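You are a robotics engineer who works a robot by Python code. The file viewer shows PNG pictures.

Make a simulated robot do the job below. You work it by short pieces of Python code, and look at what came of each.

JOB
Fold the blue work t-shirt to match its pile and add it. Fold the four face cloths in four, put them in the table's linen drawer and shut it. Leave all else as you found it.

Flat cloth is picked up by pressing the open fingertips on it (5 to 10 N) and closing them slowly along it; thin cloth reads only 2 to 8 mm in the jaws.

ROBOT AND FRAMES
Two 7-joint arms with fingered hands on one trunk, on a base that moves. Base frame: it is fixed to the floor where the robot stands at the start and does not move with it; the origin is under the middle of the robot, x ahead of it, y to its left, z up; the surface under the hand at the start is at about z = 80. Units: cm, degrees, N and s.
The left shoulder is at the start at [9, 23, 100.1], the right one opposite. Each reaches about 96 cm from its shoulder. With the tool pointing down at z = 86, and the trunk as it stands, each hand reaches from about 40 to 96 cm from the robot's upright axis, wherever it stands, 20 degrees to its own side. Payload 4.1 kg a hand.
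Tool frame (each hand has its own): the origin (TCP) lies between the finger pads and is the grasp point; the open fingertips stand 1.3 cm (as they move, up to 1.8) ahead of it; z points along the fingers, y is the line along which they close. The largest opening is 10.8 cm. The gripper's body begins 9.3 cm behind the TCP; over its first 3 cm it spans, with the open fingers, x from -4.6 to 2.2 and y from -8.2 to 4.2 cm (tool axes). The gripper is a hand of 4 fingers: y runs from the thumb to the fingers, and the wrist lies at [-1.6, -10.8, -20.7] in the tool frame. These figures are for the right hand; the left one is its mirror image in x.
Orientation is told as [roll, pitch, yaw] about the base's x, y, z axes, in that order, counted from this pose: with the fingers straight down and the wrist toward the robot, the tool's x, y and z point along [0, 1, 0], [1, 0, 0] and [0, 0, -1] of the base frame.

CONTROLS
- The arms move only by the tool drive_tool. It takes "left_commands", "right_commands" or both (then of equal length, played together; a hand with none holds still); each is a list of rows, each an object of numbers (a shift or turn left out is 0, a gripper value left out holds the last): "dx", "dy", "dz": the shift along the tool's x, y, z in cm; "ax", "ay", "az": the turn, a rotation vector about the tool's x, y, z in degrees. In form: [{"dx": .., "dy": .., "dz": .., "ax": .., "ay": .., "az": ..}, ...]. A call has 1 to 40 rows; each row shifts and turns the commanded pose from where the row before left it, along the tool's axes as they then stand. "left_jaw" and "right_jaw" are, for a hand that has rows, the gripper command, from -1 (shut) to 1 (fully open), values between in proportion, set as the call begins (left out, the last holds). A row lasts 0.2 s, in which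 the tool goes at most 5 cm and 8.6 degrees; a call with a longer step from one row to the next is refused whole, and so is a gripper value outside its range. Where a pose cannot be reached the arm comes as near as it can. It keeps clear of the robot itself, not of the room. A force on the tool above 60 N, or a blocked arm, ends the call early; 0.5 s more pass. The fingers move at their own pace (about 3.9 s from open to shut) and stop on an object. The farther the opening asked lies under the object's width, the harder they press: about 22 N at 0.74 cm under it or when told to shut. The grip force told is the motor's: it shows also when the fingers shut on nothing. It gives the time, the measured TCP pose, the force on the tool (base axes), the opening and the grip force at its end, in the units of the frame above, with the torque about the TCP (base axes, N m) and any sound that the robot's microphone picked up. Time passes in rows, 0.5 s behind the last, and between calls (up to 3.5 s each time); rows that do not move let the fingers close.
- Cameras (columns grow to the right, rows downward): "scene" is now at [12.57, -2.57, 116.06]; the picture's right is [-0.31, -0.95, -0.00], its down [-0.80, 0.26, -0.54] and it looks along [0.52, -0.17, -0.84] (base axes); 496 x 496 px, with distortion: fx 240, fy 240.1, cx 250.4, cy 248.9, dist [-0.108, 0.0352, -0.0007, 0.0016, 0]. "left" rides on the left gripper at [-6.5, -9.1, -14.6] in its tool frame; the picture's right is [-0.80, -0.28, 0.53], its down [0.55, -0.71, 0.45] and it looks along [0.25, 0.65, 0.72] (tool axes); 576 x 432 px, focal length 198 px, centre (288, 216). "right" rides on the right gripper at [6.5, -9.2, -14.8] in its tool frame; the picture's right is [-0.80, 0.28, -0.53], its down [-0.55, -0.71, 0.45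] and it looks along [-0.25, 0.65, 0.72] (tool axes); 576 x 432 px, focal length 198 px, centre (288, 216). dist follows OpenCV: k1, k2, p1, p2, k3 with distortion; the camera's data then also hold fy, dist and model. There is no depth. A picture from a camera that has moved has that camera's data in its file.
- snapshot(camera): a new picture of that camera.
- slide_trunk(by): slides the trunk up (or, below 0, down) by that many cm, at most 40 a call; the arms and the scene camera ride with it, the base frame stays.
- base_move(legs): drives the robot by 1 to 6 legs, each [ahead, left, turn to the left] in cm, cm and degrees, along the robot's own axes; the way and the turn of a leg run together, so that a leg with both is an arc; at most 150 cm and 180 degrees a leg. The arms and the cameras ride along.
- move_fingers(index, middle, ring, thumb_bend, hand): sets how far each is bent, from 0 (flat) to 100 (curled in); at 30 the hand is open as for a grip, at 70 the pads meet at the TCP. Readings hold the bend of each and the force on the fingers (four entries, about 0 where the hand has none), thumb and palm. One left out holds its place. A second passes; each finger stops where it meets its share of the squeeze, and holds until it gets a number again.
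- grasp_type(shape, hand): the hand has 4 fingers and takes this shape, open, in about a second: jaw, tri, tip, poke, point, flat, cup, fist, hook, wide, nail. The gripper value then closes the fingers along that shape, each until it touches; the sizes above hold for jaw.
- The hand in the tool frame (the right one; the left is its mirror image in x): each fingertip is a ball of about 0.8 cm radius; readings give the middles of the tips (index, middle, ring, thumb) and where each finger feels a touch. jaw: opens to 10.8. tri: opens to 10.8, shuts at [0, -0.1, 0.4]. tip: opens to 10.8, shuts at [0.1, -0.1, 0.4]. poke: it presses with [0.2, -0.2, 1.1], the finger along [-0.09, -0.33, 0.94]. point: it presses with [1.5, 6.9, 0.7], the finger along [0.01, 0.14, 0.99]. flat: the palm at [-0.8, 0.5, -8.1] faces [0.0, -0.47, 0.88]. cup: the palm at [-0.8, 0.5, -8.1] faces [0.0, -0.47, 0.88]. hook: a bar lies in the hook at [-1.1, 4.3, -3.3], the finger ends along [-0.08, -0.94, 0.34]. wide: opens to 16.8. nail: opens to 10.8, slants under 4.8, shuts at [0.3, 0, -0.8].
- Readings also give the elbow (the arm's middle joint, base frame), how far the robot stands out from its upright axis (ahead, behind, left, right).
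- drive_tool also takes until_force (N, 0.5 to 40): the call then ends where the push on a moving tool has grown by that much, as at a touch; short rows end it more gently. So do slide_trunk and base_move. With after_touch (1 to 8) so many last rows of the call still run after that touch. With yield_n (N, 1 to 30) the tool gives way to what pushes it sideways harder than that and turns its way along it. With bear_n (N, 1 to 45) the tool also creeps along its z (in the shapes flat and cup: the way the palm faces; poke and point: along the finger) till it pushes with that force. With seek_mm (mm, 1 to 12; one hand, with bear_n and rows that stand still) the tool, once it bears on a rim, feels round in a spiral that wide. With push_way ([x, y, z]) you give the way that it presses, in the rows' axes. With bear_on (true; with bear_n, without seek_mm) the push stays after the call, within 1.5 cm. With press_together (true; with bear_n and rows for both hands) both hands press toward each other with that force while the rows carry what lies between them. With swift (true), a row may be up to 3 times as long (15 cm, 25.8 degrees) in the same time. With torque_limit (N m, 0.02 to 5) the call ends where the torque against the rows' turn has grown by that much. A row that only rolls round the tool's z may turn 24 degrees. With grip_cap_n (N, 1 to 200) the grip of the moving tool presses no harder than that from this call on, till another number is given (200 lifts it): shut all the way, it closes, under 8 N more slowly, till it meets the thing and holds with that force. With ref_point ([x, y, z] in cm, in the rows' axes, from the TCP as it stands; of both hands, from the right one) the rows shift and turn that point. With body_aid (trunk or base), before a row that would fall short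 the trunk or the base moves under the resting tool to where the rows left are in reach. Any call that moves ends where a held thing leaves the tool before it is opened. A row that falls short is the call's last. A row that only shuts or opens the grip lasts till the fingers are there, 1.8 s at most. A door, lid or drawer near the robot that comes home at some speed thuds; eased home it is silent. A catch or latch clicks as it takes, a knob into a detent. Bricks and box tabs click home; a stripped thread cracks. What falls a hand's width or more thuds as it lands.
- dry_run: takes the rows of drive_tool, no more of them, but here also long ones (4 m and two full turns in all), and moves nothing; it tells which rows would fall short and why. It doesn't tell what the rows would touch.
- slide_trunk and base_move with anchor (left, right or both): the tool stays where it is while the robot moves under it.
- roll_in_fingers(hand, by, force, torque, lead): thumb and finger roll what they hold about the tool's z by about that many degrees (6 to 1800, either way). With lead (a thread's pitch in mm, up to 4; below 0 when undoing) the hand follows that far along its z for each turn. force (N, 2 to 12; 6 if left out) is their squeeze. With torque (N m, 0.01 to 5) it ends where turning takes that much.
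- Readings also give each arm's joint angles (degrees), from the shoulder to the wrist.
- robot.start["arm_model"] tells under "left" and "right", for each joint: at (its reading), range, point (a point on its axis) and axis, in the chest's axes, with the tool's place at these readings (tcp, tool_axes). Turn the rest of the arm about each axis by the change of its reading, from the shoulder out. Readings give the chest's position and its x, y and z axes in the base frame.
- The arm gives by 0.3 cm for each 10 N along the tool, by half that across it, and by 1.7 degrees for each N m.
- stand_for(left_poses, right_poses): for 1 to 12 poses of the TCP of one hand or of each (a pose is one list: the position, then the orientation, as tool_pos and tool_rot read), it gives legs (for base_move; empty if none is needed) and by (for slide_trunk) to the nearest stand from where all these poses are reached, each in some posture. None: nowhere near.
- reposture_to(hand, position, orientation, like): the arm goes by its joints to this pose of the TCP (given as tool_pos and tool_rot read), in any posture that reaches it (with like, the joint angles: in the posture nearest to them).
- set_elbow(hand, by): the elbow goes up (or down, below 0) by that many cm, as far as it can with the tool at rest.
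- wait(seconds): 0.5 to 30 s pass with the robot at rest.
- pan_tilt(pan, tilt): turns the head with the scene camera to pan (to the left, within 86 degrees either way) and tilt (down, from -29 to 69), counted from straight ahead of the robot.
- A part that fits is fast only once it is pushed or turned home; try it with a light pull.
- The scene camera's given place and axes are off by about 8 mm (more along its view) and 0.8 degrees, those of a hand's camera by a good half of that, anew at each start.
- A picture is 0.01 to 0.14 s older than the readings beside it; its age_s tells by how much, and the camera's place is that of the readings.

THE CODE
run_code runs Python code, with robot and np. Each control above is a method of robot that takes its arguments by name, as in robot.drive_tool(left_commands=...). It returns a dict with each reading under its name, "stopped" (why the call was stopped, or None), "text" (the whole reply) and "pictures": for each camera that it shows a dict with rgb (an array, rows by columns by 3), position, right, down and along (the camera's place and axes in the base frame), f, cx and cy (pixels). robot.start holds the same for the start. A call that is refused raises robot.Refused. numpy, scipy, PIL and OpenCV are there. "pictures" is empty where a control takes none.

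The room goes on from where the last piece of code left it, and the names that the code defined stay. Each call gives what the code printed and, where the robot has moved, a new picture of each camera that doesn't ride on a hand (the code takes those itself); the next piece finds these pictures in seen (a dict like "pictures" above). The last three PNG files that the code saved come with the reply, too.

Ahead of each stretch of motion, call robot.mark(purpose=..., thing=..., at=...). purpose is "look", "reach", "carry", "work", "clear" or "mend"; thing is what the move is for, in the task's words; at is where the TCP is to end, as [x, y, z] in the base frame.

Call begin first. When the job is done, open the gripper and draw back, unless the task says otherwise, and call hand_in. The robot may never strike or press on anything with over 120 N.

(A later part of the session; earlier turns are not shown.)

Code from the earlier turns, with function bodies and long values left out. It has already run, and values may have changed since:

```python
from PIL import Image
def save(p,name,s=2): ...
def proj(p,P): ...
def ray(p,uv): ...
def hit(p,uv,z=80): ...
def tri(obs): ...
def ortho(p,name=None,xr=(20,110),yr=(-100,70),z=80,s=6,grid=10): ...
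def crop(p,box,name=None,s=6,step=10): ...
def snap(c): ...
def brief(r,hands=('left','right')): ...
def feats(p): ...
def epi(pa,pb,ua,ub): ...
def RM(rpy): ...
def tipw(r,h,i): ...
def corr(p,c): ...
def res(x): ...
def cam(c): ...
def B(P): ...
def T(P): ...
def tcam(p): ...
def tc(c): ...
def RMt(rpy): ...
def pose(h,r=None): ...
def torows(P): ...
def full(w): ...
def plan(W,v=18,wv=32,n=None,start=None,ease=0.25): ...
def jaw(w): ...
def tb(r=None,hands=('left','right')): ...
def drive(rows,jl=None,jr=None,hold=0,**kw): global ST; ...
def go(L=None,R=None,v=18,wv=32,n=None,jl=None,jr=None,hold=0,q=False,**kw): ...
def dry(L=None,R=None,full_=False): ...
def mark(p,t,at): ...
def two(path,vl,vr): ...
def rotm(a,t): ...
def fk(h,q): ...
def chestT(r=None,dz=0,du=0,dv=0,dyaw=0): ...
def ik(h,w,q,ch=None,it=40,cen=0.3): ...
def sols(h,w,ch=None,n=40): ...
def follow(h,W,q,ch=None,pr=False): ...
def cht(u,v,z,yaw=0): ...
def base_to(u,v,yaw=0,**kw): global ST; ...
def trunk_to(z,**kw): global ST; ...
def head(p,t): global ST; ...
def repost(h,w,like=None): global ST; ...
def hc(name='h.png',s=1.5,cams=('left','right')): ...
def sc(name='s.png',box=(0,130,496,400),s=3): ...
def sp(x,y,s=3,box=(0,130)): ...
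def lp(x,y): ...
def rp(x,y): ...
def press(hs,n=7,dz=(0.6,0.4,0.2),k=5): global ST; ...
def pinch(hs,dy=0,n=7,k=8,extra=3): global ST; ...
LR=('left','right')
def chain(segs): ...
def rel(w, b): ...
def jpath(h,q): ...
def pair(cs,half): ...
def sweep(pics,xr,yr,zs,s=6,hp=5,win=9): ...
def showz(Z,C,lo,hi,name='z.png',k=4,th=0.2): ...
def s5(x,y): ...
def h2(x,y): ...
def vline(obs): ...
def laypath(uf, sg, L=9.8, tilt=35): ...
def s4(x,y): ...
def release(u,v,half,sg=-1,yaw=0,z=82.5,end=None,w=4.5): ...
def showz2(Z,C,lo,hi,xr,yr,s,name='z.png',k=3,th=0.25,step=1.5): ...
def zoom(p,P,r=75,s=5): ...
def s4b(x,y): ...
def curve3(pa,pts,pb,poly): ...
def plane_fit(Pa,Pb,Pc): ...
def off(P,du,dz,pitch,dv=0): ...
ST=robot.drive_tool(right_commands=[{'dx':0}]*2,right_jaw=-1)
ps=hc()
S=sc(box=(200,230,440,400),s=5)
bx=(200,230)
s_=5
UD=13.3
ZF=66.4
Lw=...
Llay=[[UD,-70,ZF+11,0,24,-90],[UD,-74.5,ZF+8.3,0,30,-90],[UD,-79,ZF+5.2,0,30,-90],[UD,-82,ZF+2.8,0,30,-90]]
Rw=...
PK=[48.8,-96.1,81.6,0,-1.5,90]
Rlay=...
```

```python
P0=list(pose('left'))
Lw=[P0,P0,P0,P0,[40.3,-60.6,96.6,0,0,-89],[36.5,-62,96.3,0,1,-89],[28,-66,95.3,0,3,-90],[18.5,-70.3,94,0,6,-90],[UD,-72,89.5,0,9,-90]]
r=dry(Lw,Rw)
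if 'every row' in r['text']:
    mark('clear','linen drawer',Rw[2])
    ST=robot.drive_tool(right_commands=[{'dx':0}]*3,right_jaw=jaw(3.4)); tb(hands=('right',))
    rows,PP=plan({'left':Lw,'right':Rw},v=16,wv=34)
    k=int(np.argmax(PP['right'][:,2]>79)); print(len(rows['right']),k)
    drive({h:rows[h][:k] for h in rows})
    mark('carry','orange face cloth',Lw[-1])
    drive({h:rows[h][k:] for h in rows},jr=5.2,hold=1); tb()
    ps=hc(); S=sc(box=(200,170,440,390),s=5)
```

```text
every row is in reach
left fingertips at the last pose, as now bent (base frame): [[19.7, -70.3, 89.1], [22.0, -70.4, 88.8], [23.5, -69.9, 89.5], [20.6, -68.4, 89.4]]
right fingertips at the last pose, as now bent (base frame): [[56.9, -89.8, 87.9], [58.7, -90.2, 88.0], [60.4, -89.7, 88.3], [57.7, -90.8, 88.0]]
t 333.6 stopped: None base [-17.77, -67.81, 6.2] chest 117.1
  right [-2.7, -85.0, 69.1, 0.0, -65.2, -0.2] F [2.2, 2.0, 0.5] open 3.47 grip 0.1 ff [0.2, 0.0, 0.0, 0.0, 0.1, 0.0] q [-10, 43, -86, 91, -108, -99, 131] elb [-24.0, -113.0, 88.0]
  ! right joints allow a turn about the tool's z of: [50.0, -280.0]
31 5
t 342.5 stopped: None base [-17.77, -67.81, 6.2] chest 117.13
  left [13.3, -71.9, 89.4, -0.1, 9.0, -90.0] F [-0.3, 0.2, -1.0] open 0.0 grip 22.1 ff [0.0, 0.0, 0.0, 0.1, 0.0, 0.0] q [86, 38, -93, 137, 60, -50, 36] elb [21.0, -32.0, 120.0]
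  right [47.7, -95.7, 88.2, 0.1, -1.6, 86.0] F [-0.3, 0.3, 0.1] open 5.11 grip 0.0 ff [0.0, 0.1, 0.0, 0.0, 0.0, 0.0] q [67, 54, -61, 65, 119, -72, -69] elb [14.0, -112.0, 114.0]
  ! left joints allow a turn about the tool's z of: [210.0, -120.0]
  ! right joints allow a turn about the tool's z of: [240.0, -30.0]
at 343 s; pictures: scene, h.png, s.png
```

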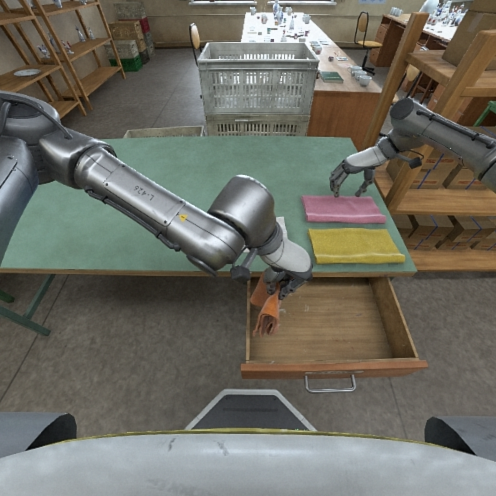

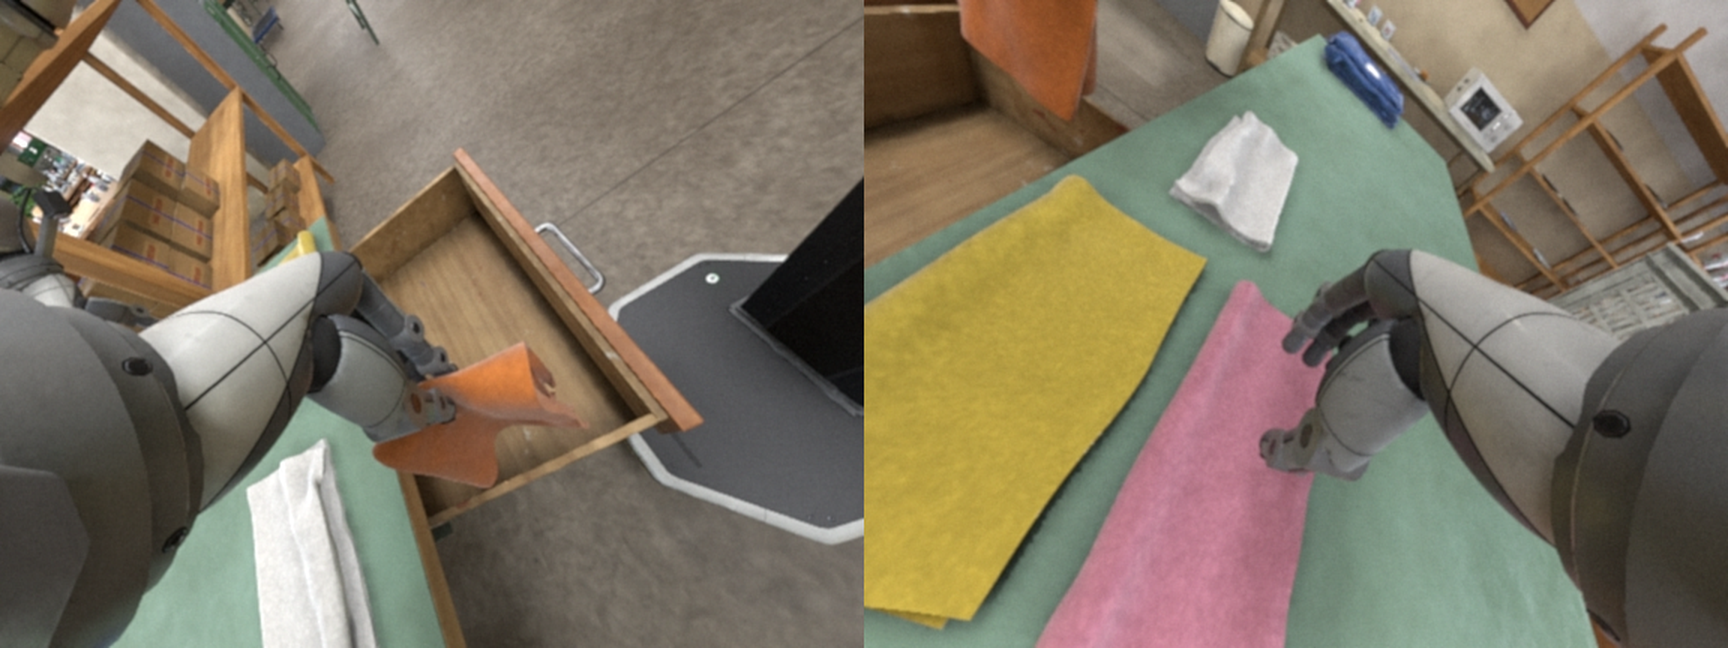

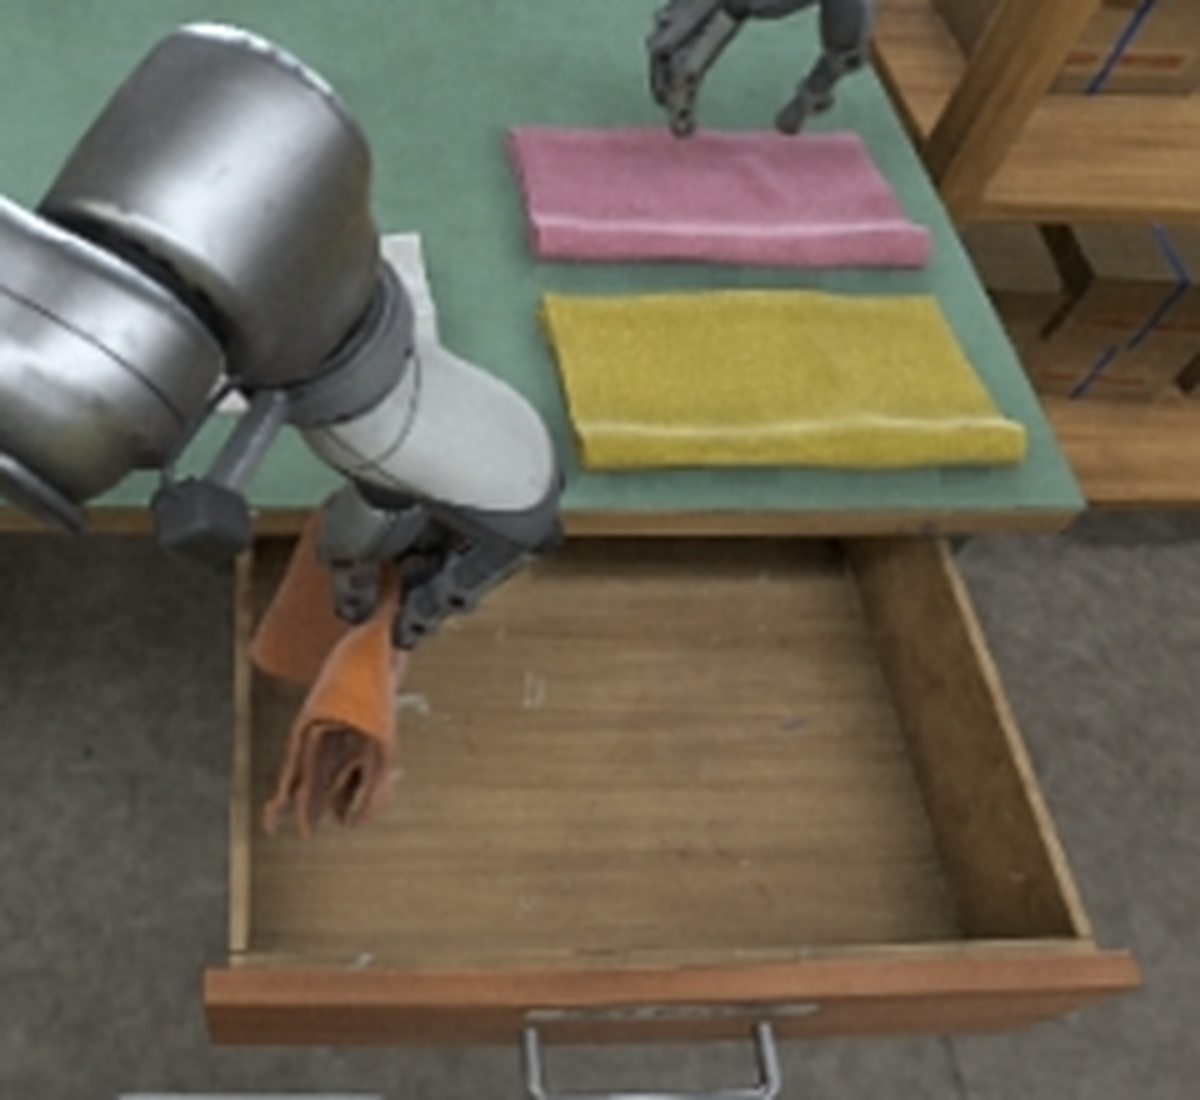

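```python
bx=(200,170)
print(tri([(S,sp(268,830,5,bx)),(ps[0],lp(585,428))]),tri([(S,sp(250,660,5,bx)),(ps[0],lp(495,486))]))
Llay=[[UD,-72.6,85.5,0,12,-90],[UD,-70.5,81,0,18,-90],[UD,-70,77.6,0,24,-90],[UD,-74,74.9,0,29,-90],[UD,-79,71.7,0,30,-90],[UD,-82.2,69.4,0,30,-90]]
r=dry(L=Llay)
if 'every row' in r['text']:
    mark('carry','orange face cloth',Llay[-1])
    go(L=Llay,v=9,hold=1)
    ps=hc(); S=sc(box=(220,250,420,390),s=6)
```

```text
(array([  7.07, -66.53,  78.41]), [array([ 0.3, -0.1]), array([0.4, 0.5])]) (array([ 16.52, -65.59,  77.13]), [array([ 0.2, -0.1]), array([0.3, 0.4])])
every row is in reach
left fingertips at the last pose, as now bent (base frame): [[20.9, -80.3, 69.0], [23.1, -80.2, 68.8], [24.7, -80.1, 69.4], [21.8, -78.6, 69.9]]
t 346.8 stopped: None base [-17.77, -67.81, 6.2] chest 117.18
  left [13.3, -82.2, 69.4, -0.1, 29.8, -89.9] F [0.5, -0.1, -0.3] open 0.0 grip 21.7 ff [0.0, 0.1, 0.1, 0.0, 0.1, 0.0] q [80, 2, -105, 97, 66, -57, 29] elb [20.0, -52.0, 108.0]
  ! left joints allow a turn about the tool's z of: [70.0, -80.0]
at 347 s; pictures: scene, h.png, s.png
```

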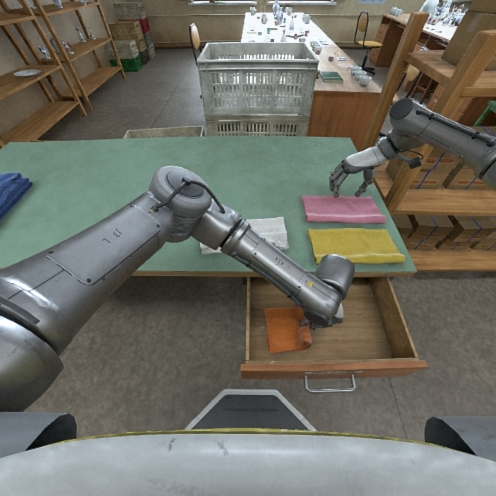

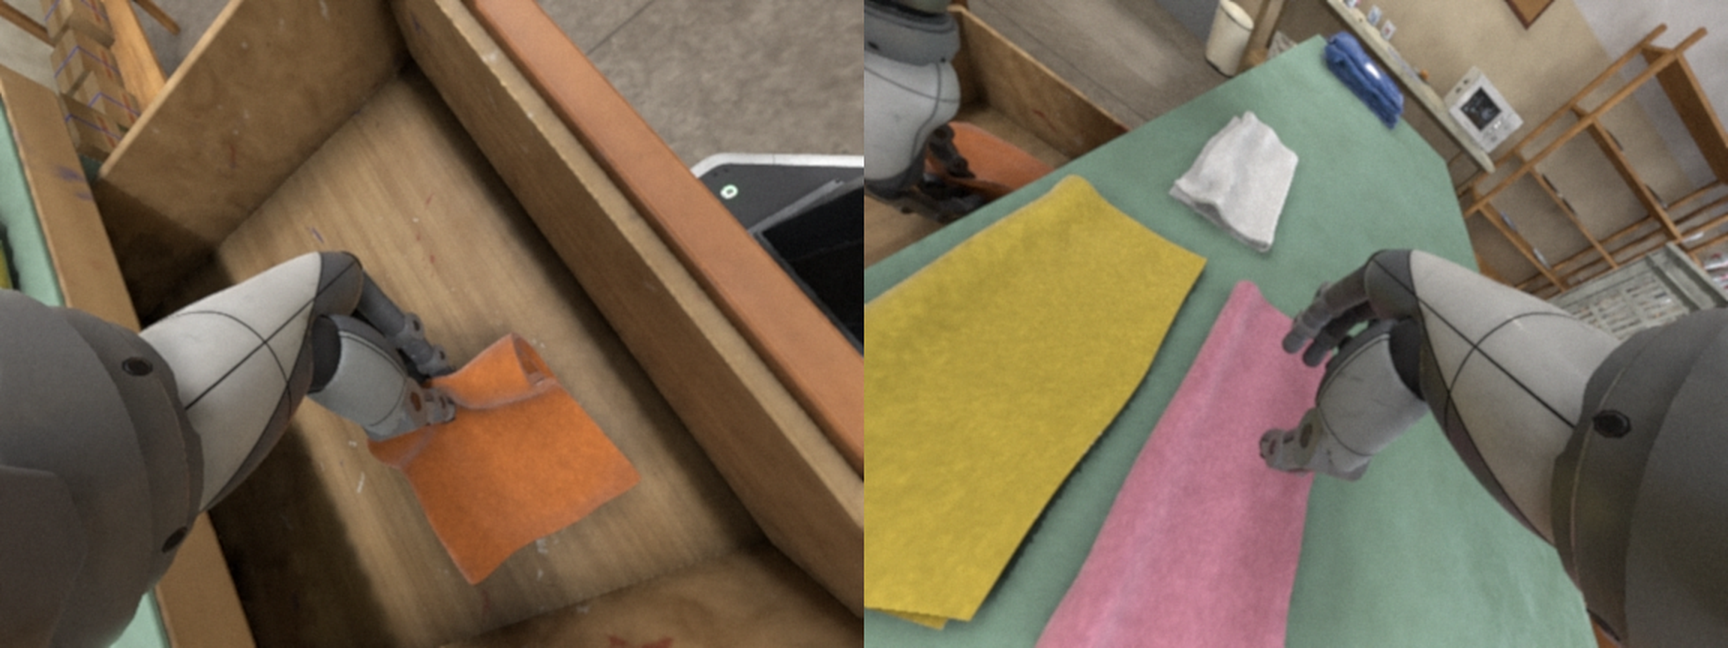

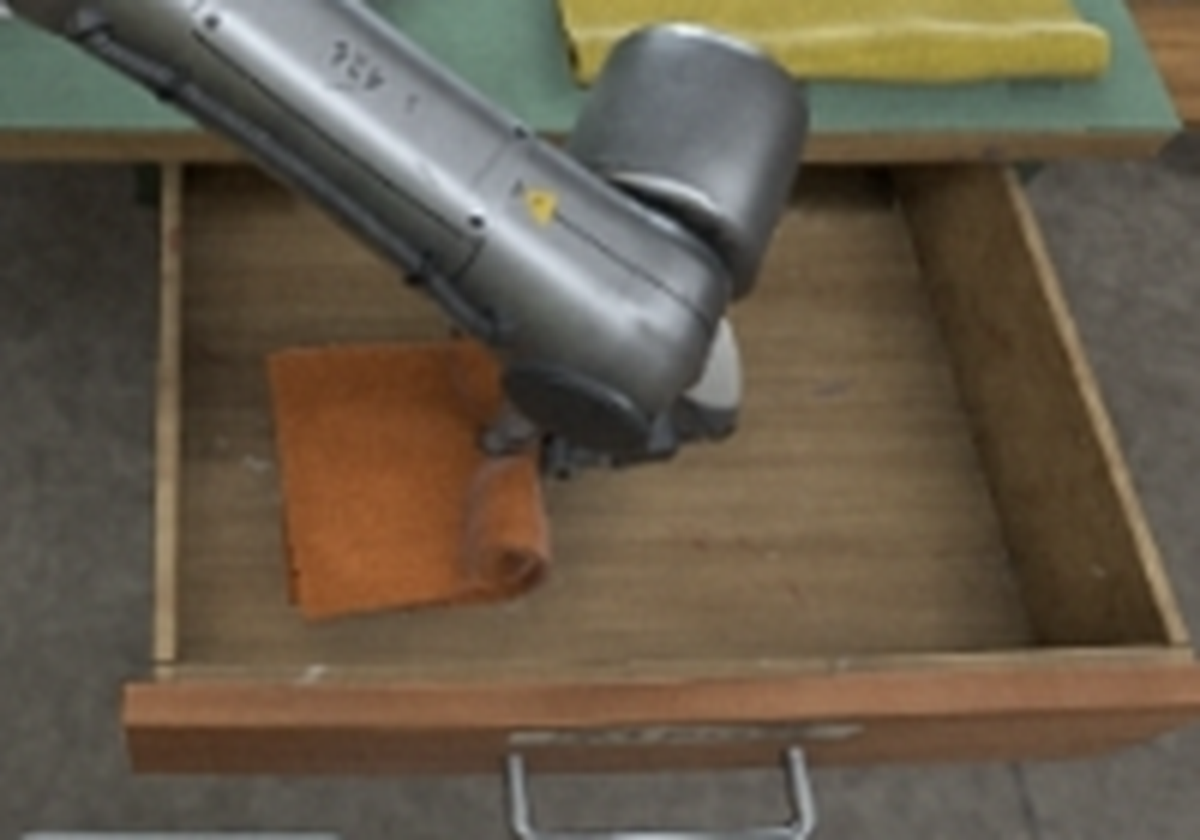

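```python
bx=(200,170)
Cp=hit(S,[sp(*p,5,bx) for p in ((510,130),(858,131),(925,266),(537,258))],80.6); print('pink',Cp,Cp.mean(0))
Cy=hit(S,[sp(*p,5,bx) for p in ((543,296),(934,298),(1022,462),(584,467))],80.6); print('yellow',Cy,Cy.mean(0))
print(hit(ps[1],[rp(1205,260),rp(970,619),rp(1240,282)],80.7))
print('white',hit(ps[1],[rp(1297,158),rp(1268,250),rp(1171,193),rp(1250,112)],80.5))
def rel_path(u,v,z,sg,yaw):
    return [[u,v+sg*0.7,z+0.5,0,30,yaw],[u,v+sg*2.2,z+1.4,0,28,yaw]],[[u,v+sg*2.2,z+4.3,0,24,yaw]]
La,Lb=rel_path(UD,-82.2,69.4,-1,-90)
Lb+=[[14,-81.5,82,0,17,-90],[22,-74.5,88.5,0,8,-89],[32,-66,89.5,0,0,-87]]
Pr=list(pose('right'))
Ra=[Pr,Pr]; Rb=[Pr,[47.9,-95.8,87.8,0,-1.5,87],[48.5,-96.1,86.2,0,-1.5,89],[48.8,-96.2,84.5,0,-1.5,89.5]]
r=dry(La+Lb,Ra+Rb)
if 'every row' in r['text']:
    mark('clear','orange face cloth',Lb[-1])
    drive(chain([({'left':La,'right':Ra},dict(n=6)),({'left':Lb,'right':Rb},dict(v=16))]),jl=5.3); tb()
    ps=hc(); S=sc(box=(180,170,440,390),s=5)
```

```text
pink [[  55.27  -83.62   80.6 ]
 [  55.87 -109.16   80.6 ]
 [  42.43 -109.46   80.6 ]
 [  42.71  -83.74   80.6 ]] [ 49.07  -96.495  80.6  ]
yellow [[  39.43  -83.65   80.6 ]
 [  39.6  -109.07   80.6 ]
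 [  26.89 -110.     80.6 ]
 [  26.57  -84.14   80.6 ]] [ 33.1225 -96.715   80.6   ]
[[  38.77  -82.71   80.7 ]
 [  39.44 -108.49   80.7 ]
 [  42.77  -82.71   80.7 ]]
white [[ 41.37 -49.27  80.5 ]
 [ 43.92 -75.43  80.5 ]
 [ 32.13 -76.79  80.5 ]
 [ 30.9  -46.96  80.5 ]]
every row is in reach
left fingertips at the last pose, as now bent (base frame): [[37.9, -62.7, 89.3], [39.7, -62.5, 89.2], [41.5, -62.0, 89.7], [38.6, -60.6, 89.2]]
right fingertips at the last pose, as now bent (base frame): [[57.6, -87.2, 84.2], [59.4, -87.1, 84.2], [61.1, -86.8, 84.6], [59.4, -93.8, 84.1]]
t 351.1 stopped: None base [-17.77, -67.81, 6.2] chest 116.84
  left [32.0, -66.1, 89.7, 0.2, 0.4, -87.4] F [0.0, -0.7, -2.7] open 5.35 grip 0.0 ff [0.0, 0.1, 0.0, 0.1, 0.0, 0.0] q [84, 48, -87, 113, 92, -38, -8] elb [19.0, -25.0, 120.0]
  right [48.8, -96.2, 84.5, 0.0, -1.3, 89.6] F [-0.3, -0.7, 1.0] open 5.11 grip 0.0 ff [0.0, 0.1, 0.0, 0.0, 0.0, 0.0] q [67, 48, -61, 54, 119, -76, -78] elb [16.0, -109.0, 112.0]
  ! left joints allow a turn about the tool's z of: [170.0, -160.0]
  ! right joints allow a turn about the tool's z of: [50.0, -10.0]
at 351 s; pictures: scene, h.png, s.png
```

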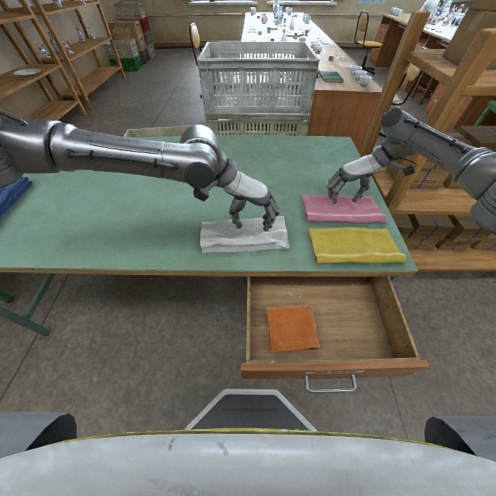

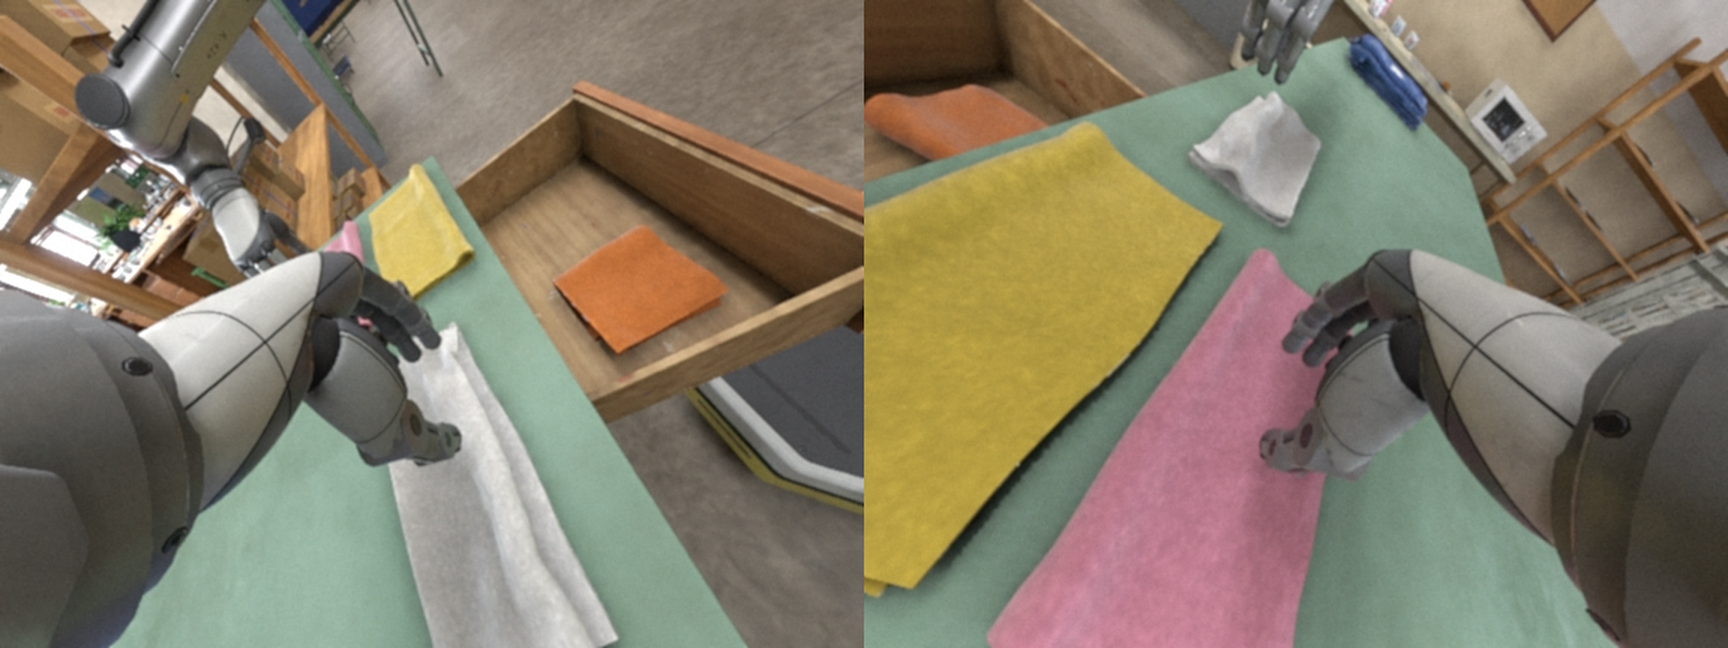

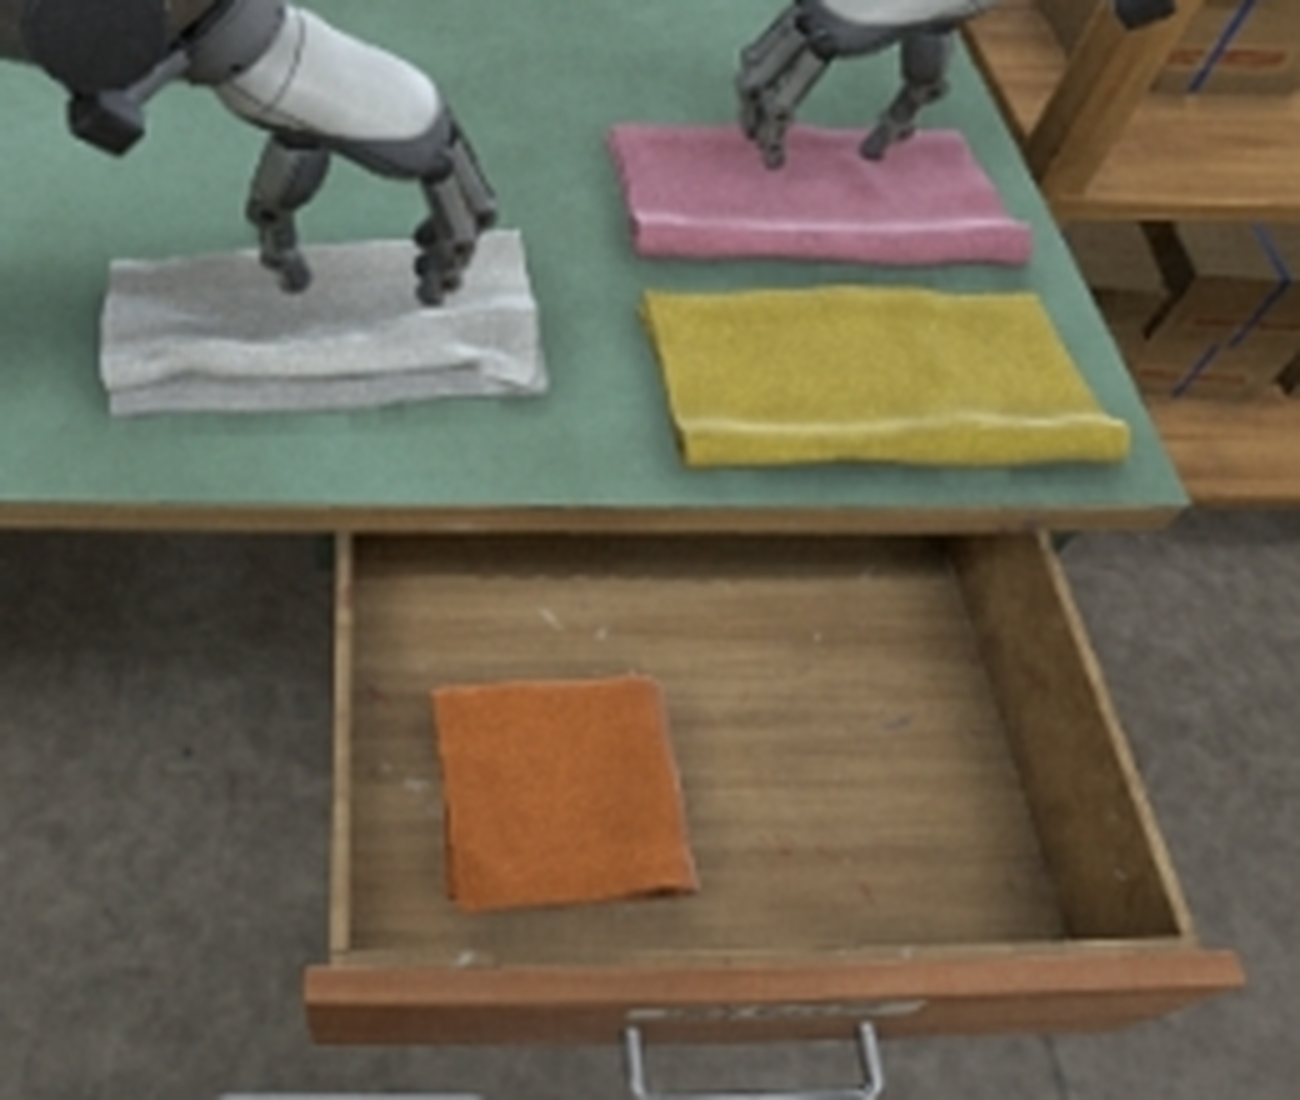

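```python
bx=(180,170)
for a_,b_ in (((433,690),(618,352)),((455,910),(727,288)),((697,888),(642,225)),((660,677),(554,282))):
    print('orange',tri([(S,sp(*a_,5,bx)),(ps[0],lp(*b_))]))
Cw=hit(S,[sp(*p,5,bx) for p in ((110,262),(518,231),(547,390),(110,414))],80.4); print('white',Cw,Cw.mean(0))
Lw=[[35.5,-64.3,87.5,0,-1,-86.5],[37.1,-63.5,84.8,0,-1.5,-86],[37.1,-63.5,83.2,0,-1.5,-86]]
Rw=[[48.8,-96.2,84.2,0,-1.5,89.6],[48.8,-96.2,83.7,0,-1.5,89.6],[48.8,-96.2,83.2,0,-1.5,89.6]]
mark('reach','white and pink face cloths',Lw[-1])
go(L=Lw,R=Rw,v=12,q=True)
press(LR,n=8); tb()
pinch(LR,n=8); tb()
ps=hc(); S=sc(box=(180,160,420,280),s=6)
```

```text
orange (array([ 18.6 , -70.48,  68.37]), [array([ 0.3, -0.1]), array([0.5, 0.3])])
orange (array([  6.07, -71.52,  67.74]), [array([ 1. , -0.5]), array([2.2, 0.9])])
orange (array([  6.75, -84.3 ,  68.45]), [array([-0.5,  0.4]), array([-0.8, -0.3])])
orange (array([ 19.49, -84.12,  67.83]), [array([-0.4,  0.4]), array([-0.8, -0.3])])
white [[ 42.01 -50.02  80.4 ]
 [ 44.93 -76.15  80.4 ]
 [ 31.88 -76.82  80.4 ]
 [ 29.96 -51.62  80.4 ]] [ 37.195  -63.6525  80.4   ]
t 354.6 stopped: None base [-17.77, -67.81, 6.2] chest 117.07
  left [37.1, -63.5, 81.8, 0.2, -1.6, -85.6] F [1.0, -0.2, 8.0] open 5.26 grip 0.1 ff [0.0, 0.0, 0.1, 0.0, 0.0, 0.0] q [75, 44, -86, 99, 96, -36, -24] elb [19.0, -26.0, 114.0]
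  right [48.9, -96.2, 81.6, -0.1, -1.2, 89.6] F [-1.6, -2.5, 9.4] open 5.2 grip 0.1 ff [0.0, 0.0, 0.0, 0.0, 0.0, 0.1] q [66, 45, -61, 50, 117, -75, -82] elb [17.0, -108.0, 110.0]
  ! left joints allow a turn about the tool's z of: [160.0, -10.0]
  ! right joints allow a turn about the tool's z of: [50.0, -10.0]
t 359.7 stopped: None base [-17.77, -67.8, 6.3] chest 117.06
  left [37.1, -63.5, 81.8, 0.3, -1.6, -85.5] F [1.6, 0.0, 8.2] open 0.0 grip 21.5 ff [0.0, 0.0, 0.0, 0.0, 0.1, 0.0] q [75, 44, -86, 99, 96, -36, -23] elb [19.0, -26.0, 114.0]
  right [48.8, -96.1, 81.8, -0.1, -1.2, 89.7] F [0.4, 1.2, 7.3] open 0.0 grip 22.2 ff [0.0, 0.0, 0.1, 0.1, 0.1, 0.2] q [66, 46, -60, 50, 117, -75, -81] elb [17.0, -108.0, 110.0]
  ! left joints allow a turn about the tool's z of: [160.0, -10.0]
  ! right joints allow a turn about the tool's z of: [50.0, -10.0]
at 360 s; pictures: scene, h.png, s.png
```

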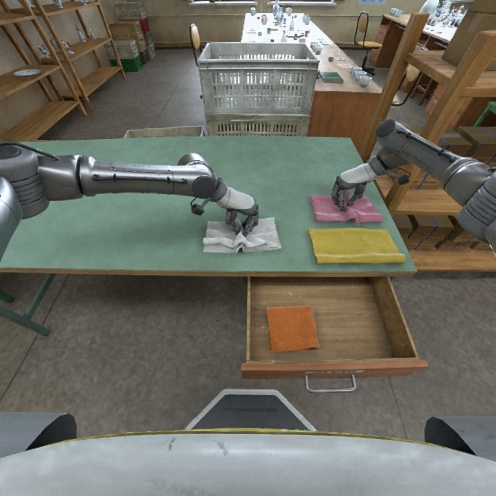

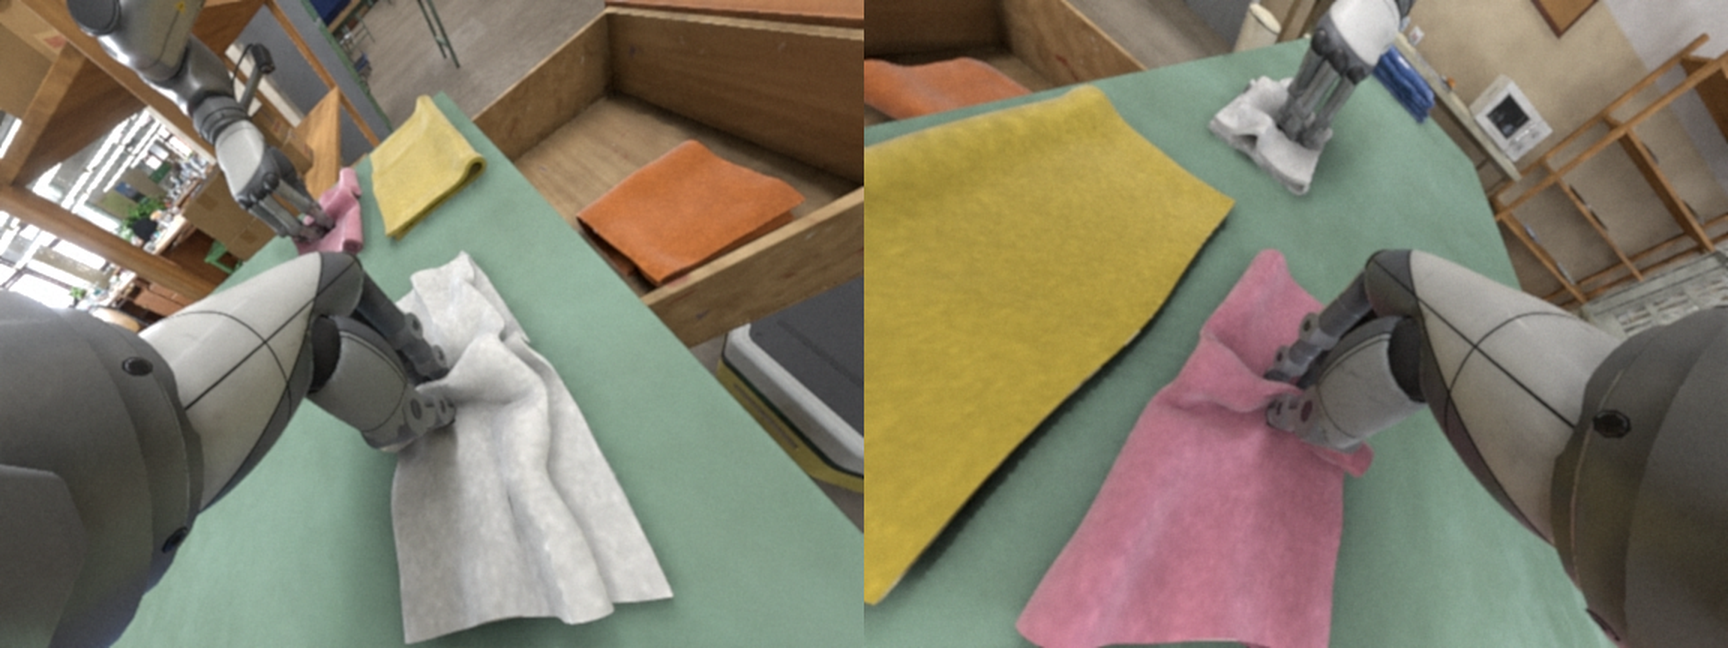

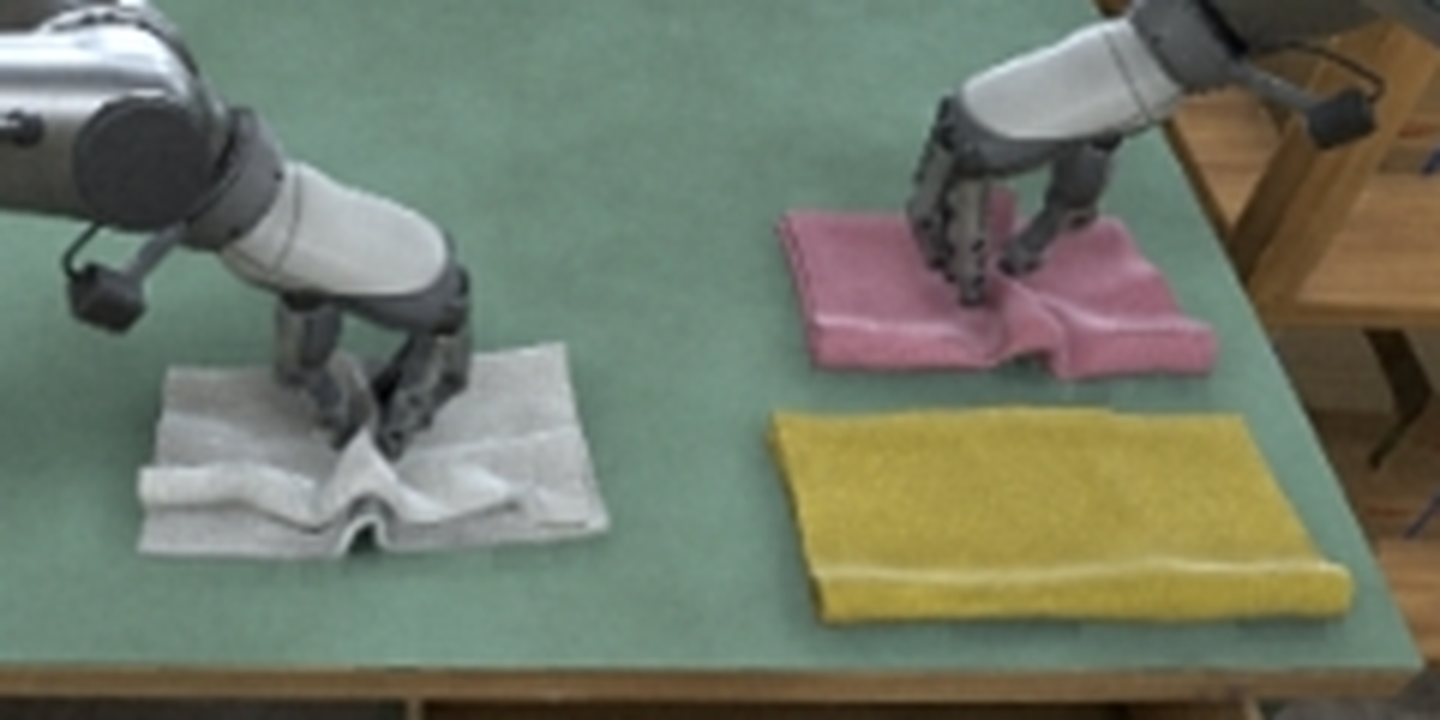

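```python
Lw=[[37.1,-63.5,88,0,-1,-86],[37,-63.5,94,0,0,-87],[35.5,-63.5,96.3,0,1,-89],[33,-63.6,96.3,0,2,-90],[31,-63.8,96.2,0,2,-90],[30,-64,96,0,3,-90]]
Rw=[[48.8,-96.1,88,0,-1,89.7],[48.3,-96.2,94,0,0,90],[44,-96.8,97,0,1,90],[32,-98,97,0,3,90],[19,-98.8,94.5,0,6,90],[UD,-99,89.7,0,9,90]]
r=dry(Lw,Rw)
if 'every row' in r['text']:
    mark('work','white and pink face cloths',Lw[1])
    rows,PP=plan({'left':Lw,'right':Rw},v=14)
    robot.mark(purpose='carry',thing='white and pink face cloths',at=[round(float(x),1) for x in B(np.array(Rw[-1][:3]))])
    drive(rows,hold=2); tb()
    ps=hc(); S=sc(box=(180,170,440,390),s=5)
```

```text
every row is in reach
left fingertips at the last pose, as now bent (base frame): [[35.8, -60.6, 95.2], [37.5, -60.7, 95.1], [39.3, -60.2, 95.5], [36.5, -58.6, 95.4]]
right fingertips at the last pose, as now bent (base frame): [[22.6, -97.1, 88.9], [24.8, -96.7, 88.7], [26.4, -96.7, 89.3], [23.9, -98.7, 89.1]]
t 364.4 stopped: None base [-17.77, -67.81, 6.2] chest 117.12
  left [30.0, -64.0, 95.7, -0.3, 2.7, -90.2] F [1.2, -0.4, -0.5] open 0.0 grip 21.8 ff [0.0, 0.0, 0.0, 0.0, 0.1, 0.0] q [87, 52, -82, 117, 100, -46, -12] elb [17.0, -23.0, 124.0]
  right [13.2, -99.1, 89.3, 0.1, 8.6, 90.0] F [0.7, -0.1, 0.2] open 0.0 grip 21.8 ff [0.0, 0.1, 0.1, 0.1, 0.0, 0.1] q [49, 101, -65, 142, 106, -47, -45] elb [-10.0, -126.0, 126.0]
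  ! left joints allow a turn about the tool's z of: [170.0, -160.0]
  ! right joints allow a turn about the tool's z of: [0.0, -140.0]
at 365 s; pictures: scene, h.png, s.png
```

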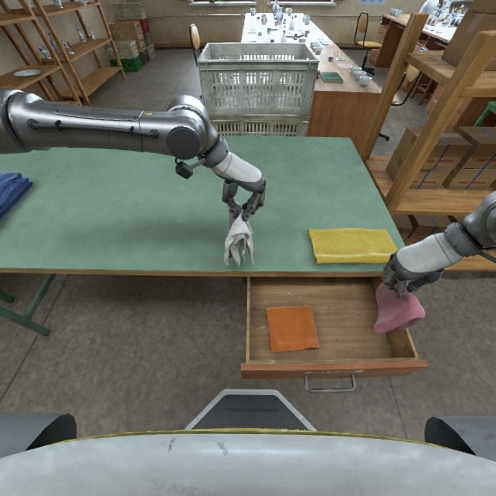

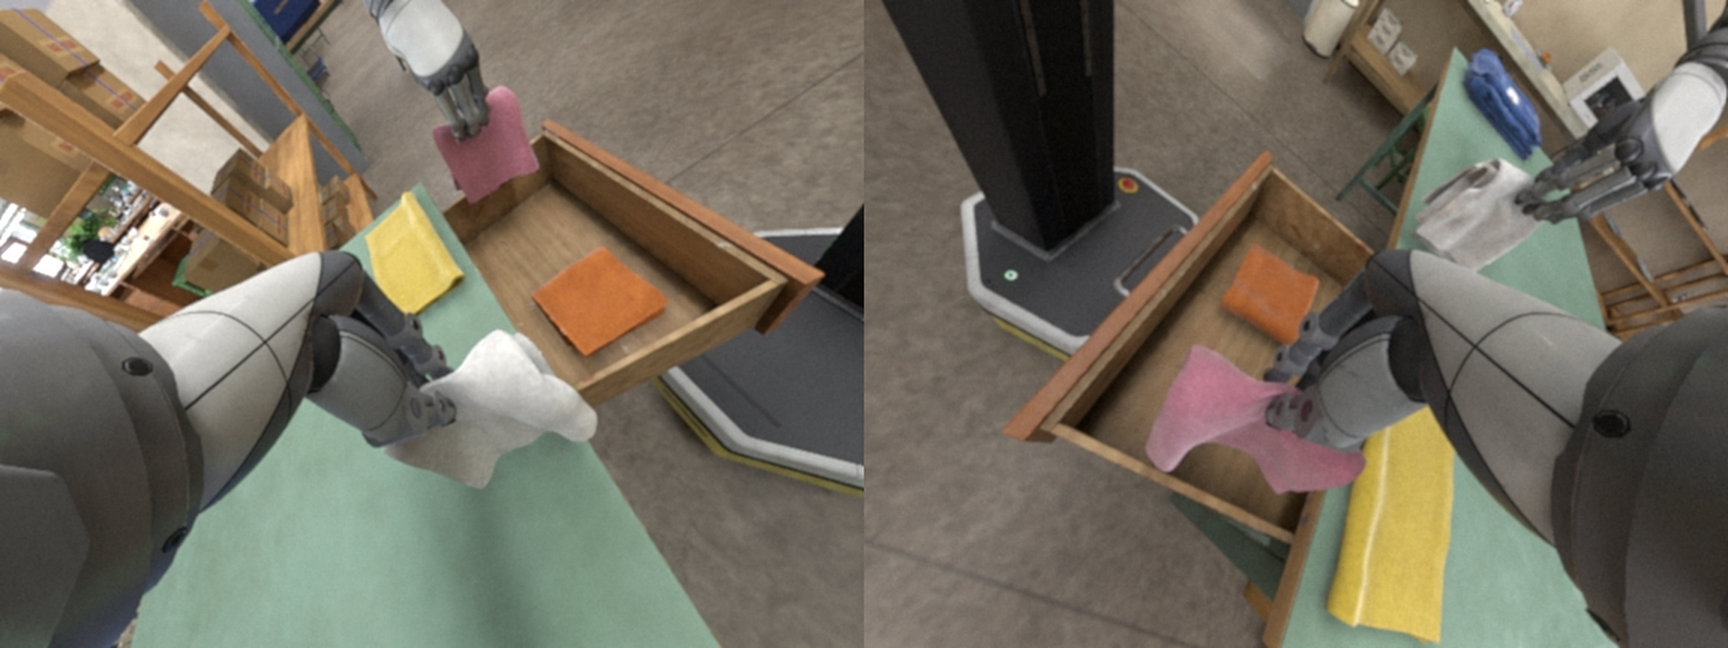

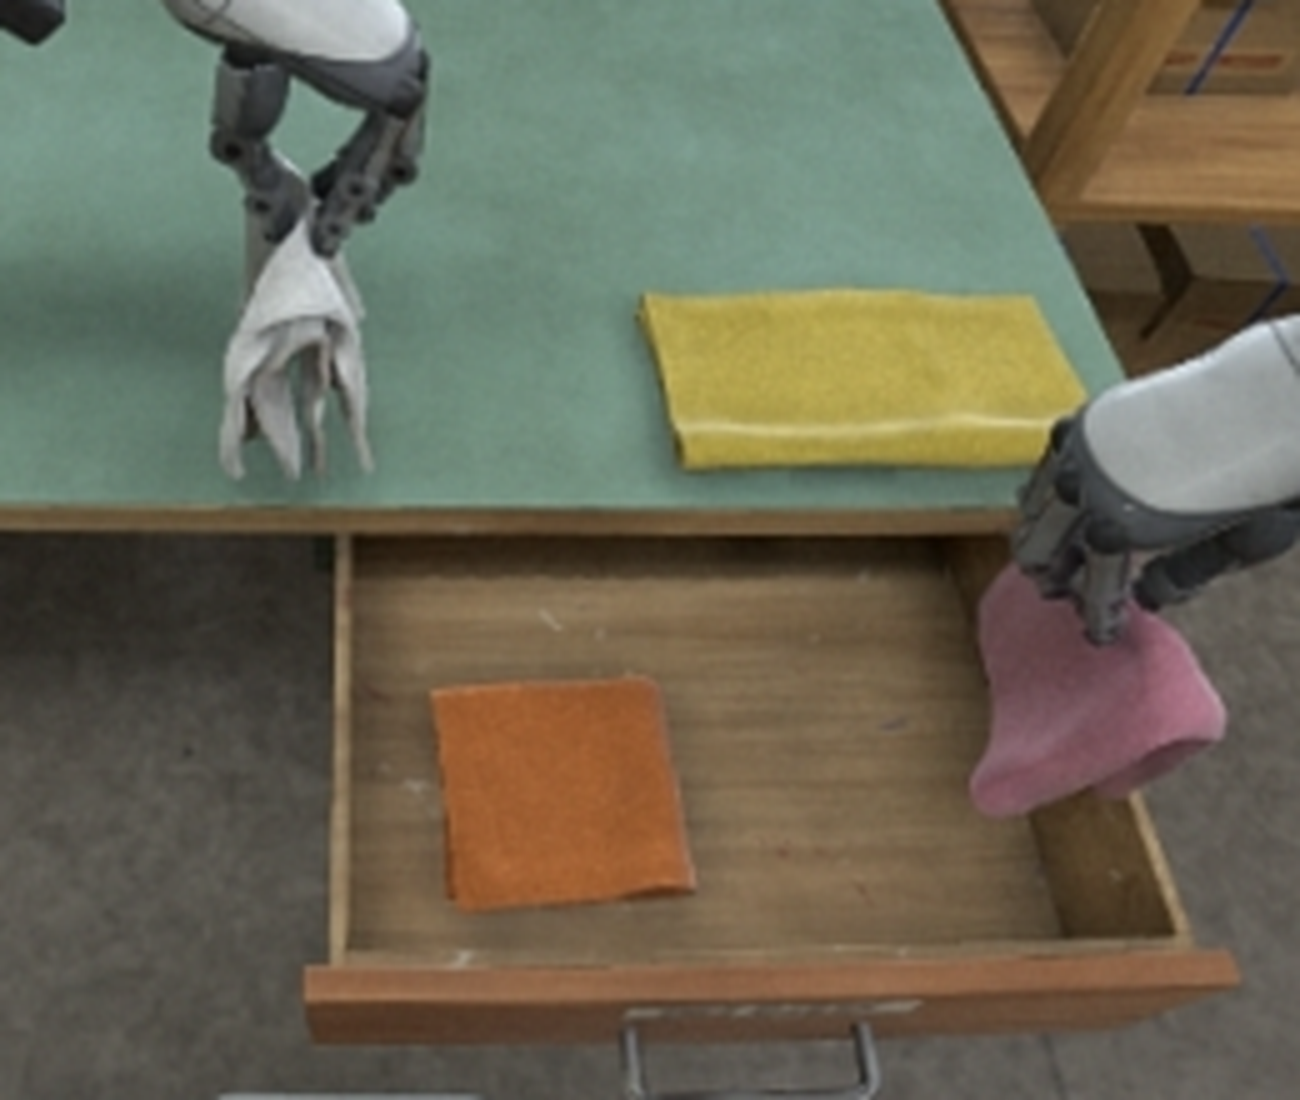

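```python
bx=(180,170)
print('near lead',tri([(S,sp(985,808,5,bx)),(ps[0],lp(539,168))]))
print('near trail',tri([(S,sp(1110,797,5,bx)),(ps[1],rp(1166,472))]))
print('far trail',tri([(ps[0],lp(457,187)),(ps[1],rp(1280,492))]))
print('far lead',tri([(ps[0],lp(472,203)),(S,sp(990,690,5,bx))]))
print('white near tips',tri([(S,sp(235,477,5,bx)),(ps[0],lp(588,441))]),tri([(S,sp(370,470,5,bx)),(ps[1],rp(1416,233))]),tri([(ps[0],lp(482,488)),(S,sp(245,310,5,bx))]))
Rlay=[[UD,-98.2,85.5,0,12,90],[UD,-100.8,81.5,0,18,90],[UD,-102,77.8,0,24,90],[UD,-98.2,74.9,0,28,90],[UD,-93.4,71.8,0,25,90],[UD,-90.1,69.5,0,19,90]]
r=dry(R=Rlay)
```

```text
near lead (array([  7.77, -96.85,  78.11]), [array([-0.1,  0.1]), array([-0.2, -0.1])])
near trail (array([  10.52, -105.96,   74.14]), [array([-1.9, -3.6]), array([-8., -1.])])
far trail (array([  19.55, -103.47,   80.38]), [array([-0.4,  0. ]), array([-0.7, -0.7])])
far lead (array([  17.34, -102.65,   74.49]), [array([6.5, 1.5]), array([ 3.4, -5.7])])
white near tips (array([ 24.19, -59.27,  82.74]), [array([-0.4,  0.2]), array([-0.9, -0.8])]) (array([ 23.83, -66.52,  84.11]), [array([ 0., -0.]), array([-0., -0.])]) (array([ 33.59, -59.29,  85.31]), [array([-1.8, -1.5]), array([-0.8,  0.5])])
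every row is in reach
right fingertips at the last pose, as now bent (base frame): [[21.8, -88.3, 69.0], [24.0, -87.9, 68.8], [25.6, -87.8, 69.4], [23.1, -89.8, 69.6]]
at 365 s; pictures: scene
```

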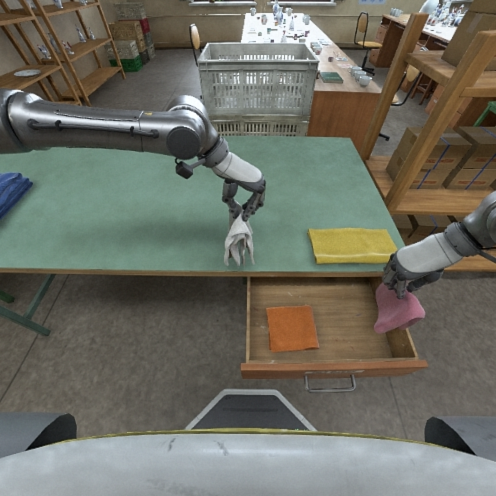

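```python
mark('carry','pink face cloth',Rlay[-1])
go(R=Rlay,v=9,hold=1)
ps=hc(); S=sc(box=(240,250,440,390),s=6)
```

```text
t 370.3 stopped: None base [-17.77, -67.81, 6.2] chest 117.07
  right [13.4, -90.1, 69.4, -0.2, 19.2, 89.8] F [-1.5, -1.9, 1.2] open 0.0 grip 22.2 ff [0.0, 0.0, 0.0, 0.1, 0.0, 0.0] q [36, 67, -78, 132, 52, -55, -13] elb [-0.0, -122.0, 105.0]
  ! right joints allow a turn about the tool's z of: [180.0, -220.0]
at 370 s; pictures: scene, h.png, s.png
```

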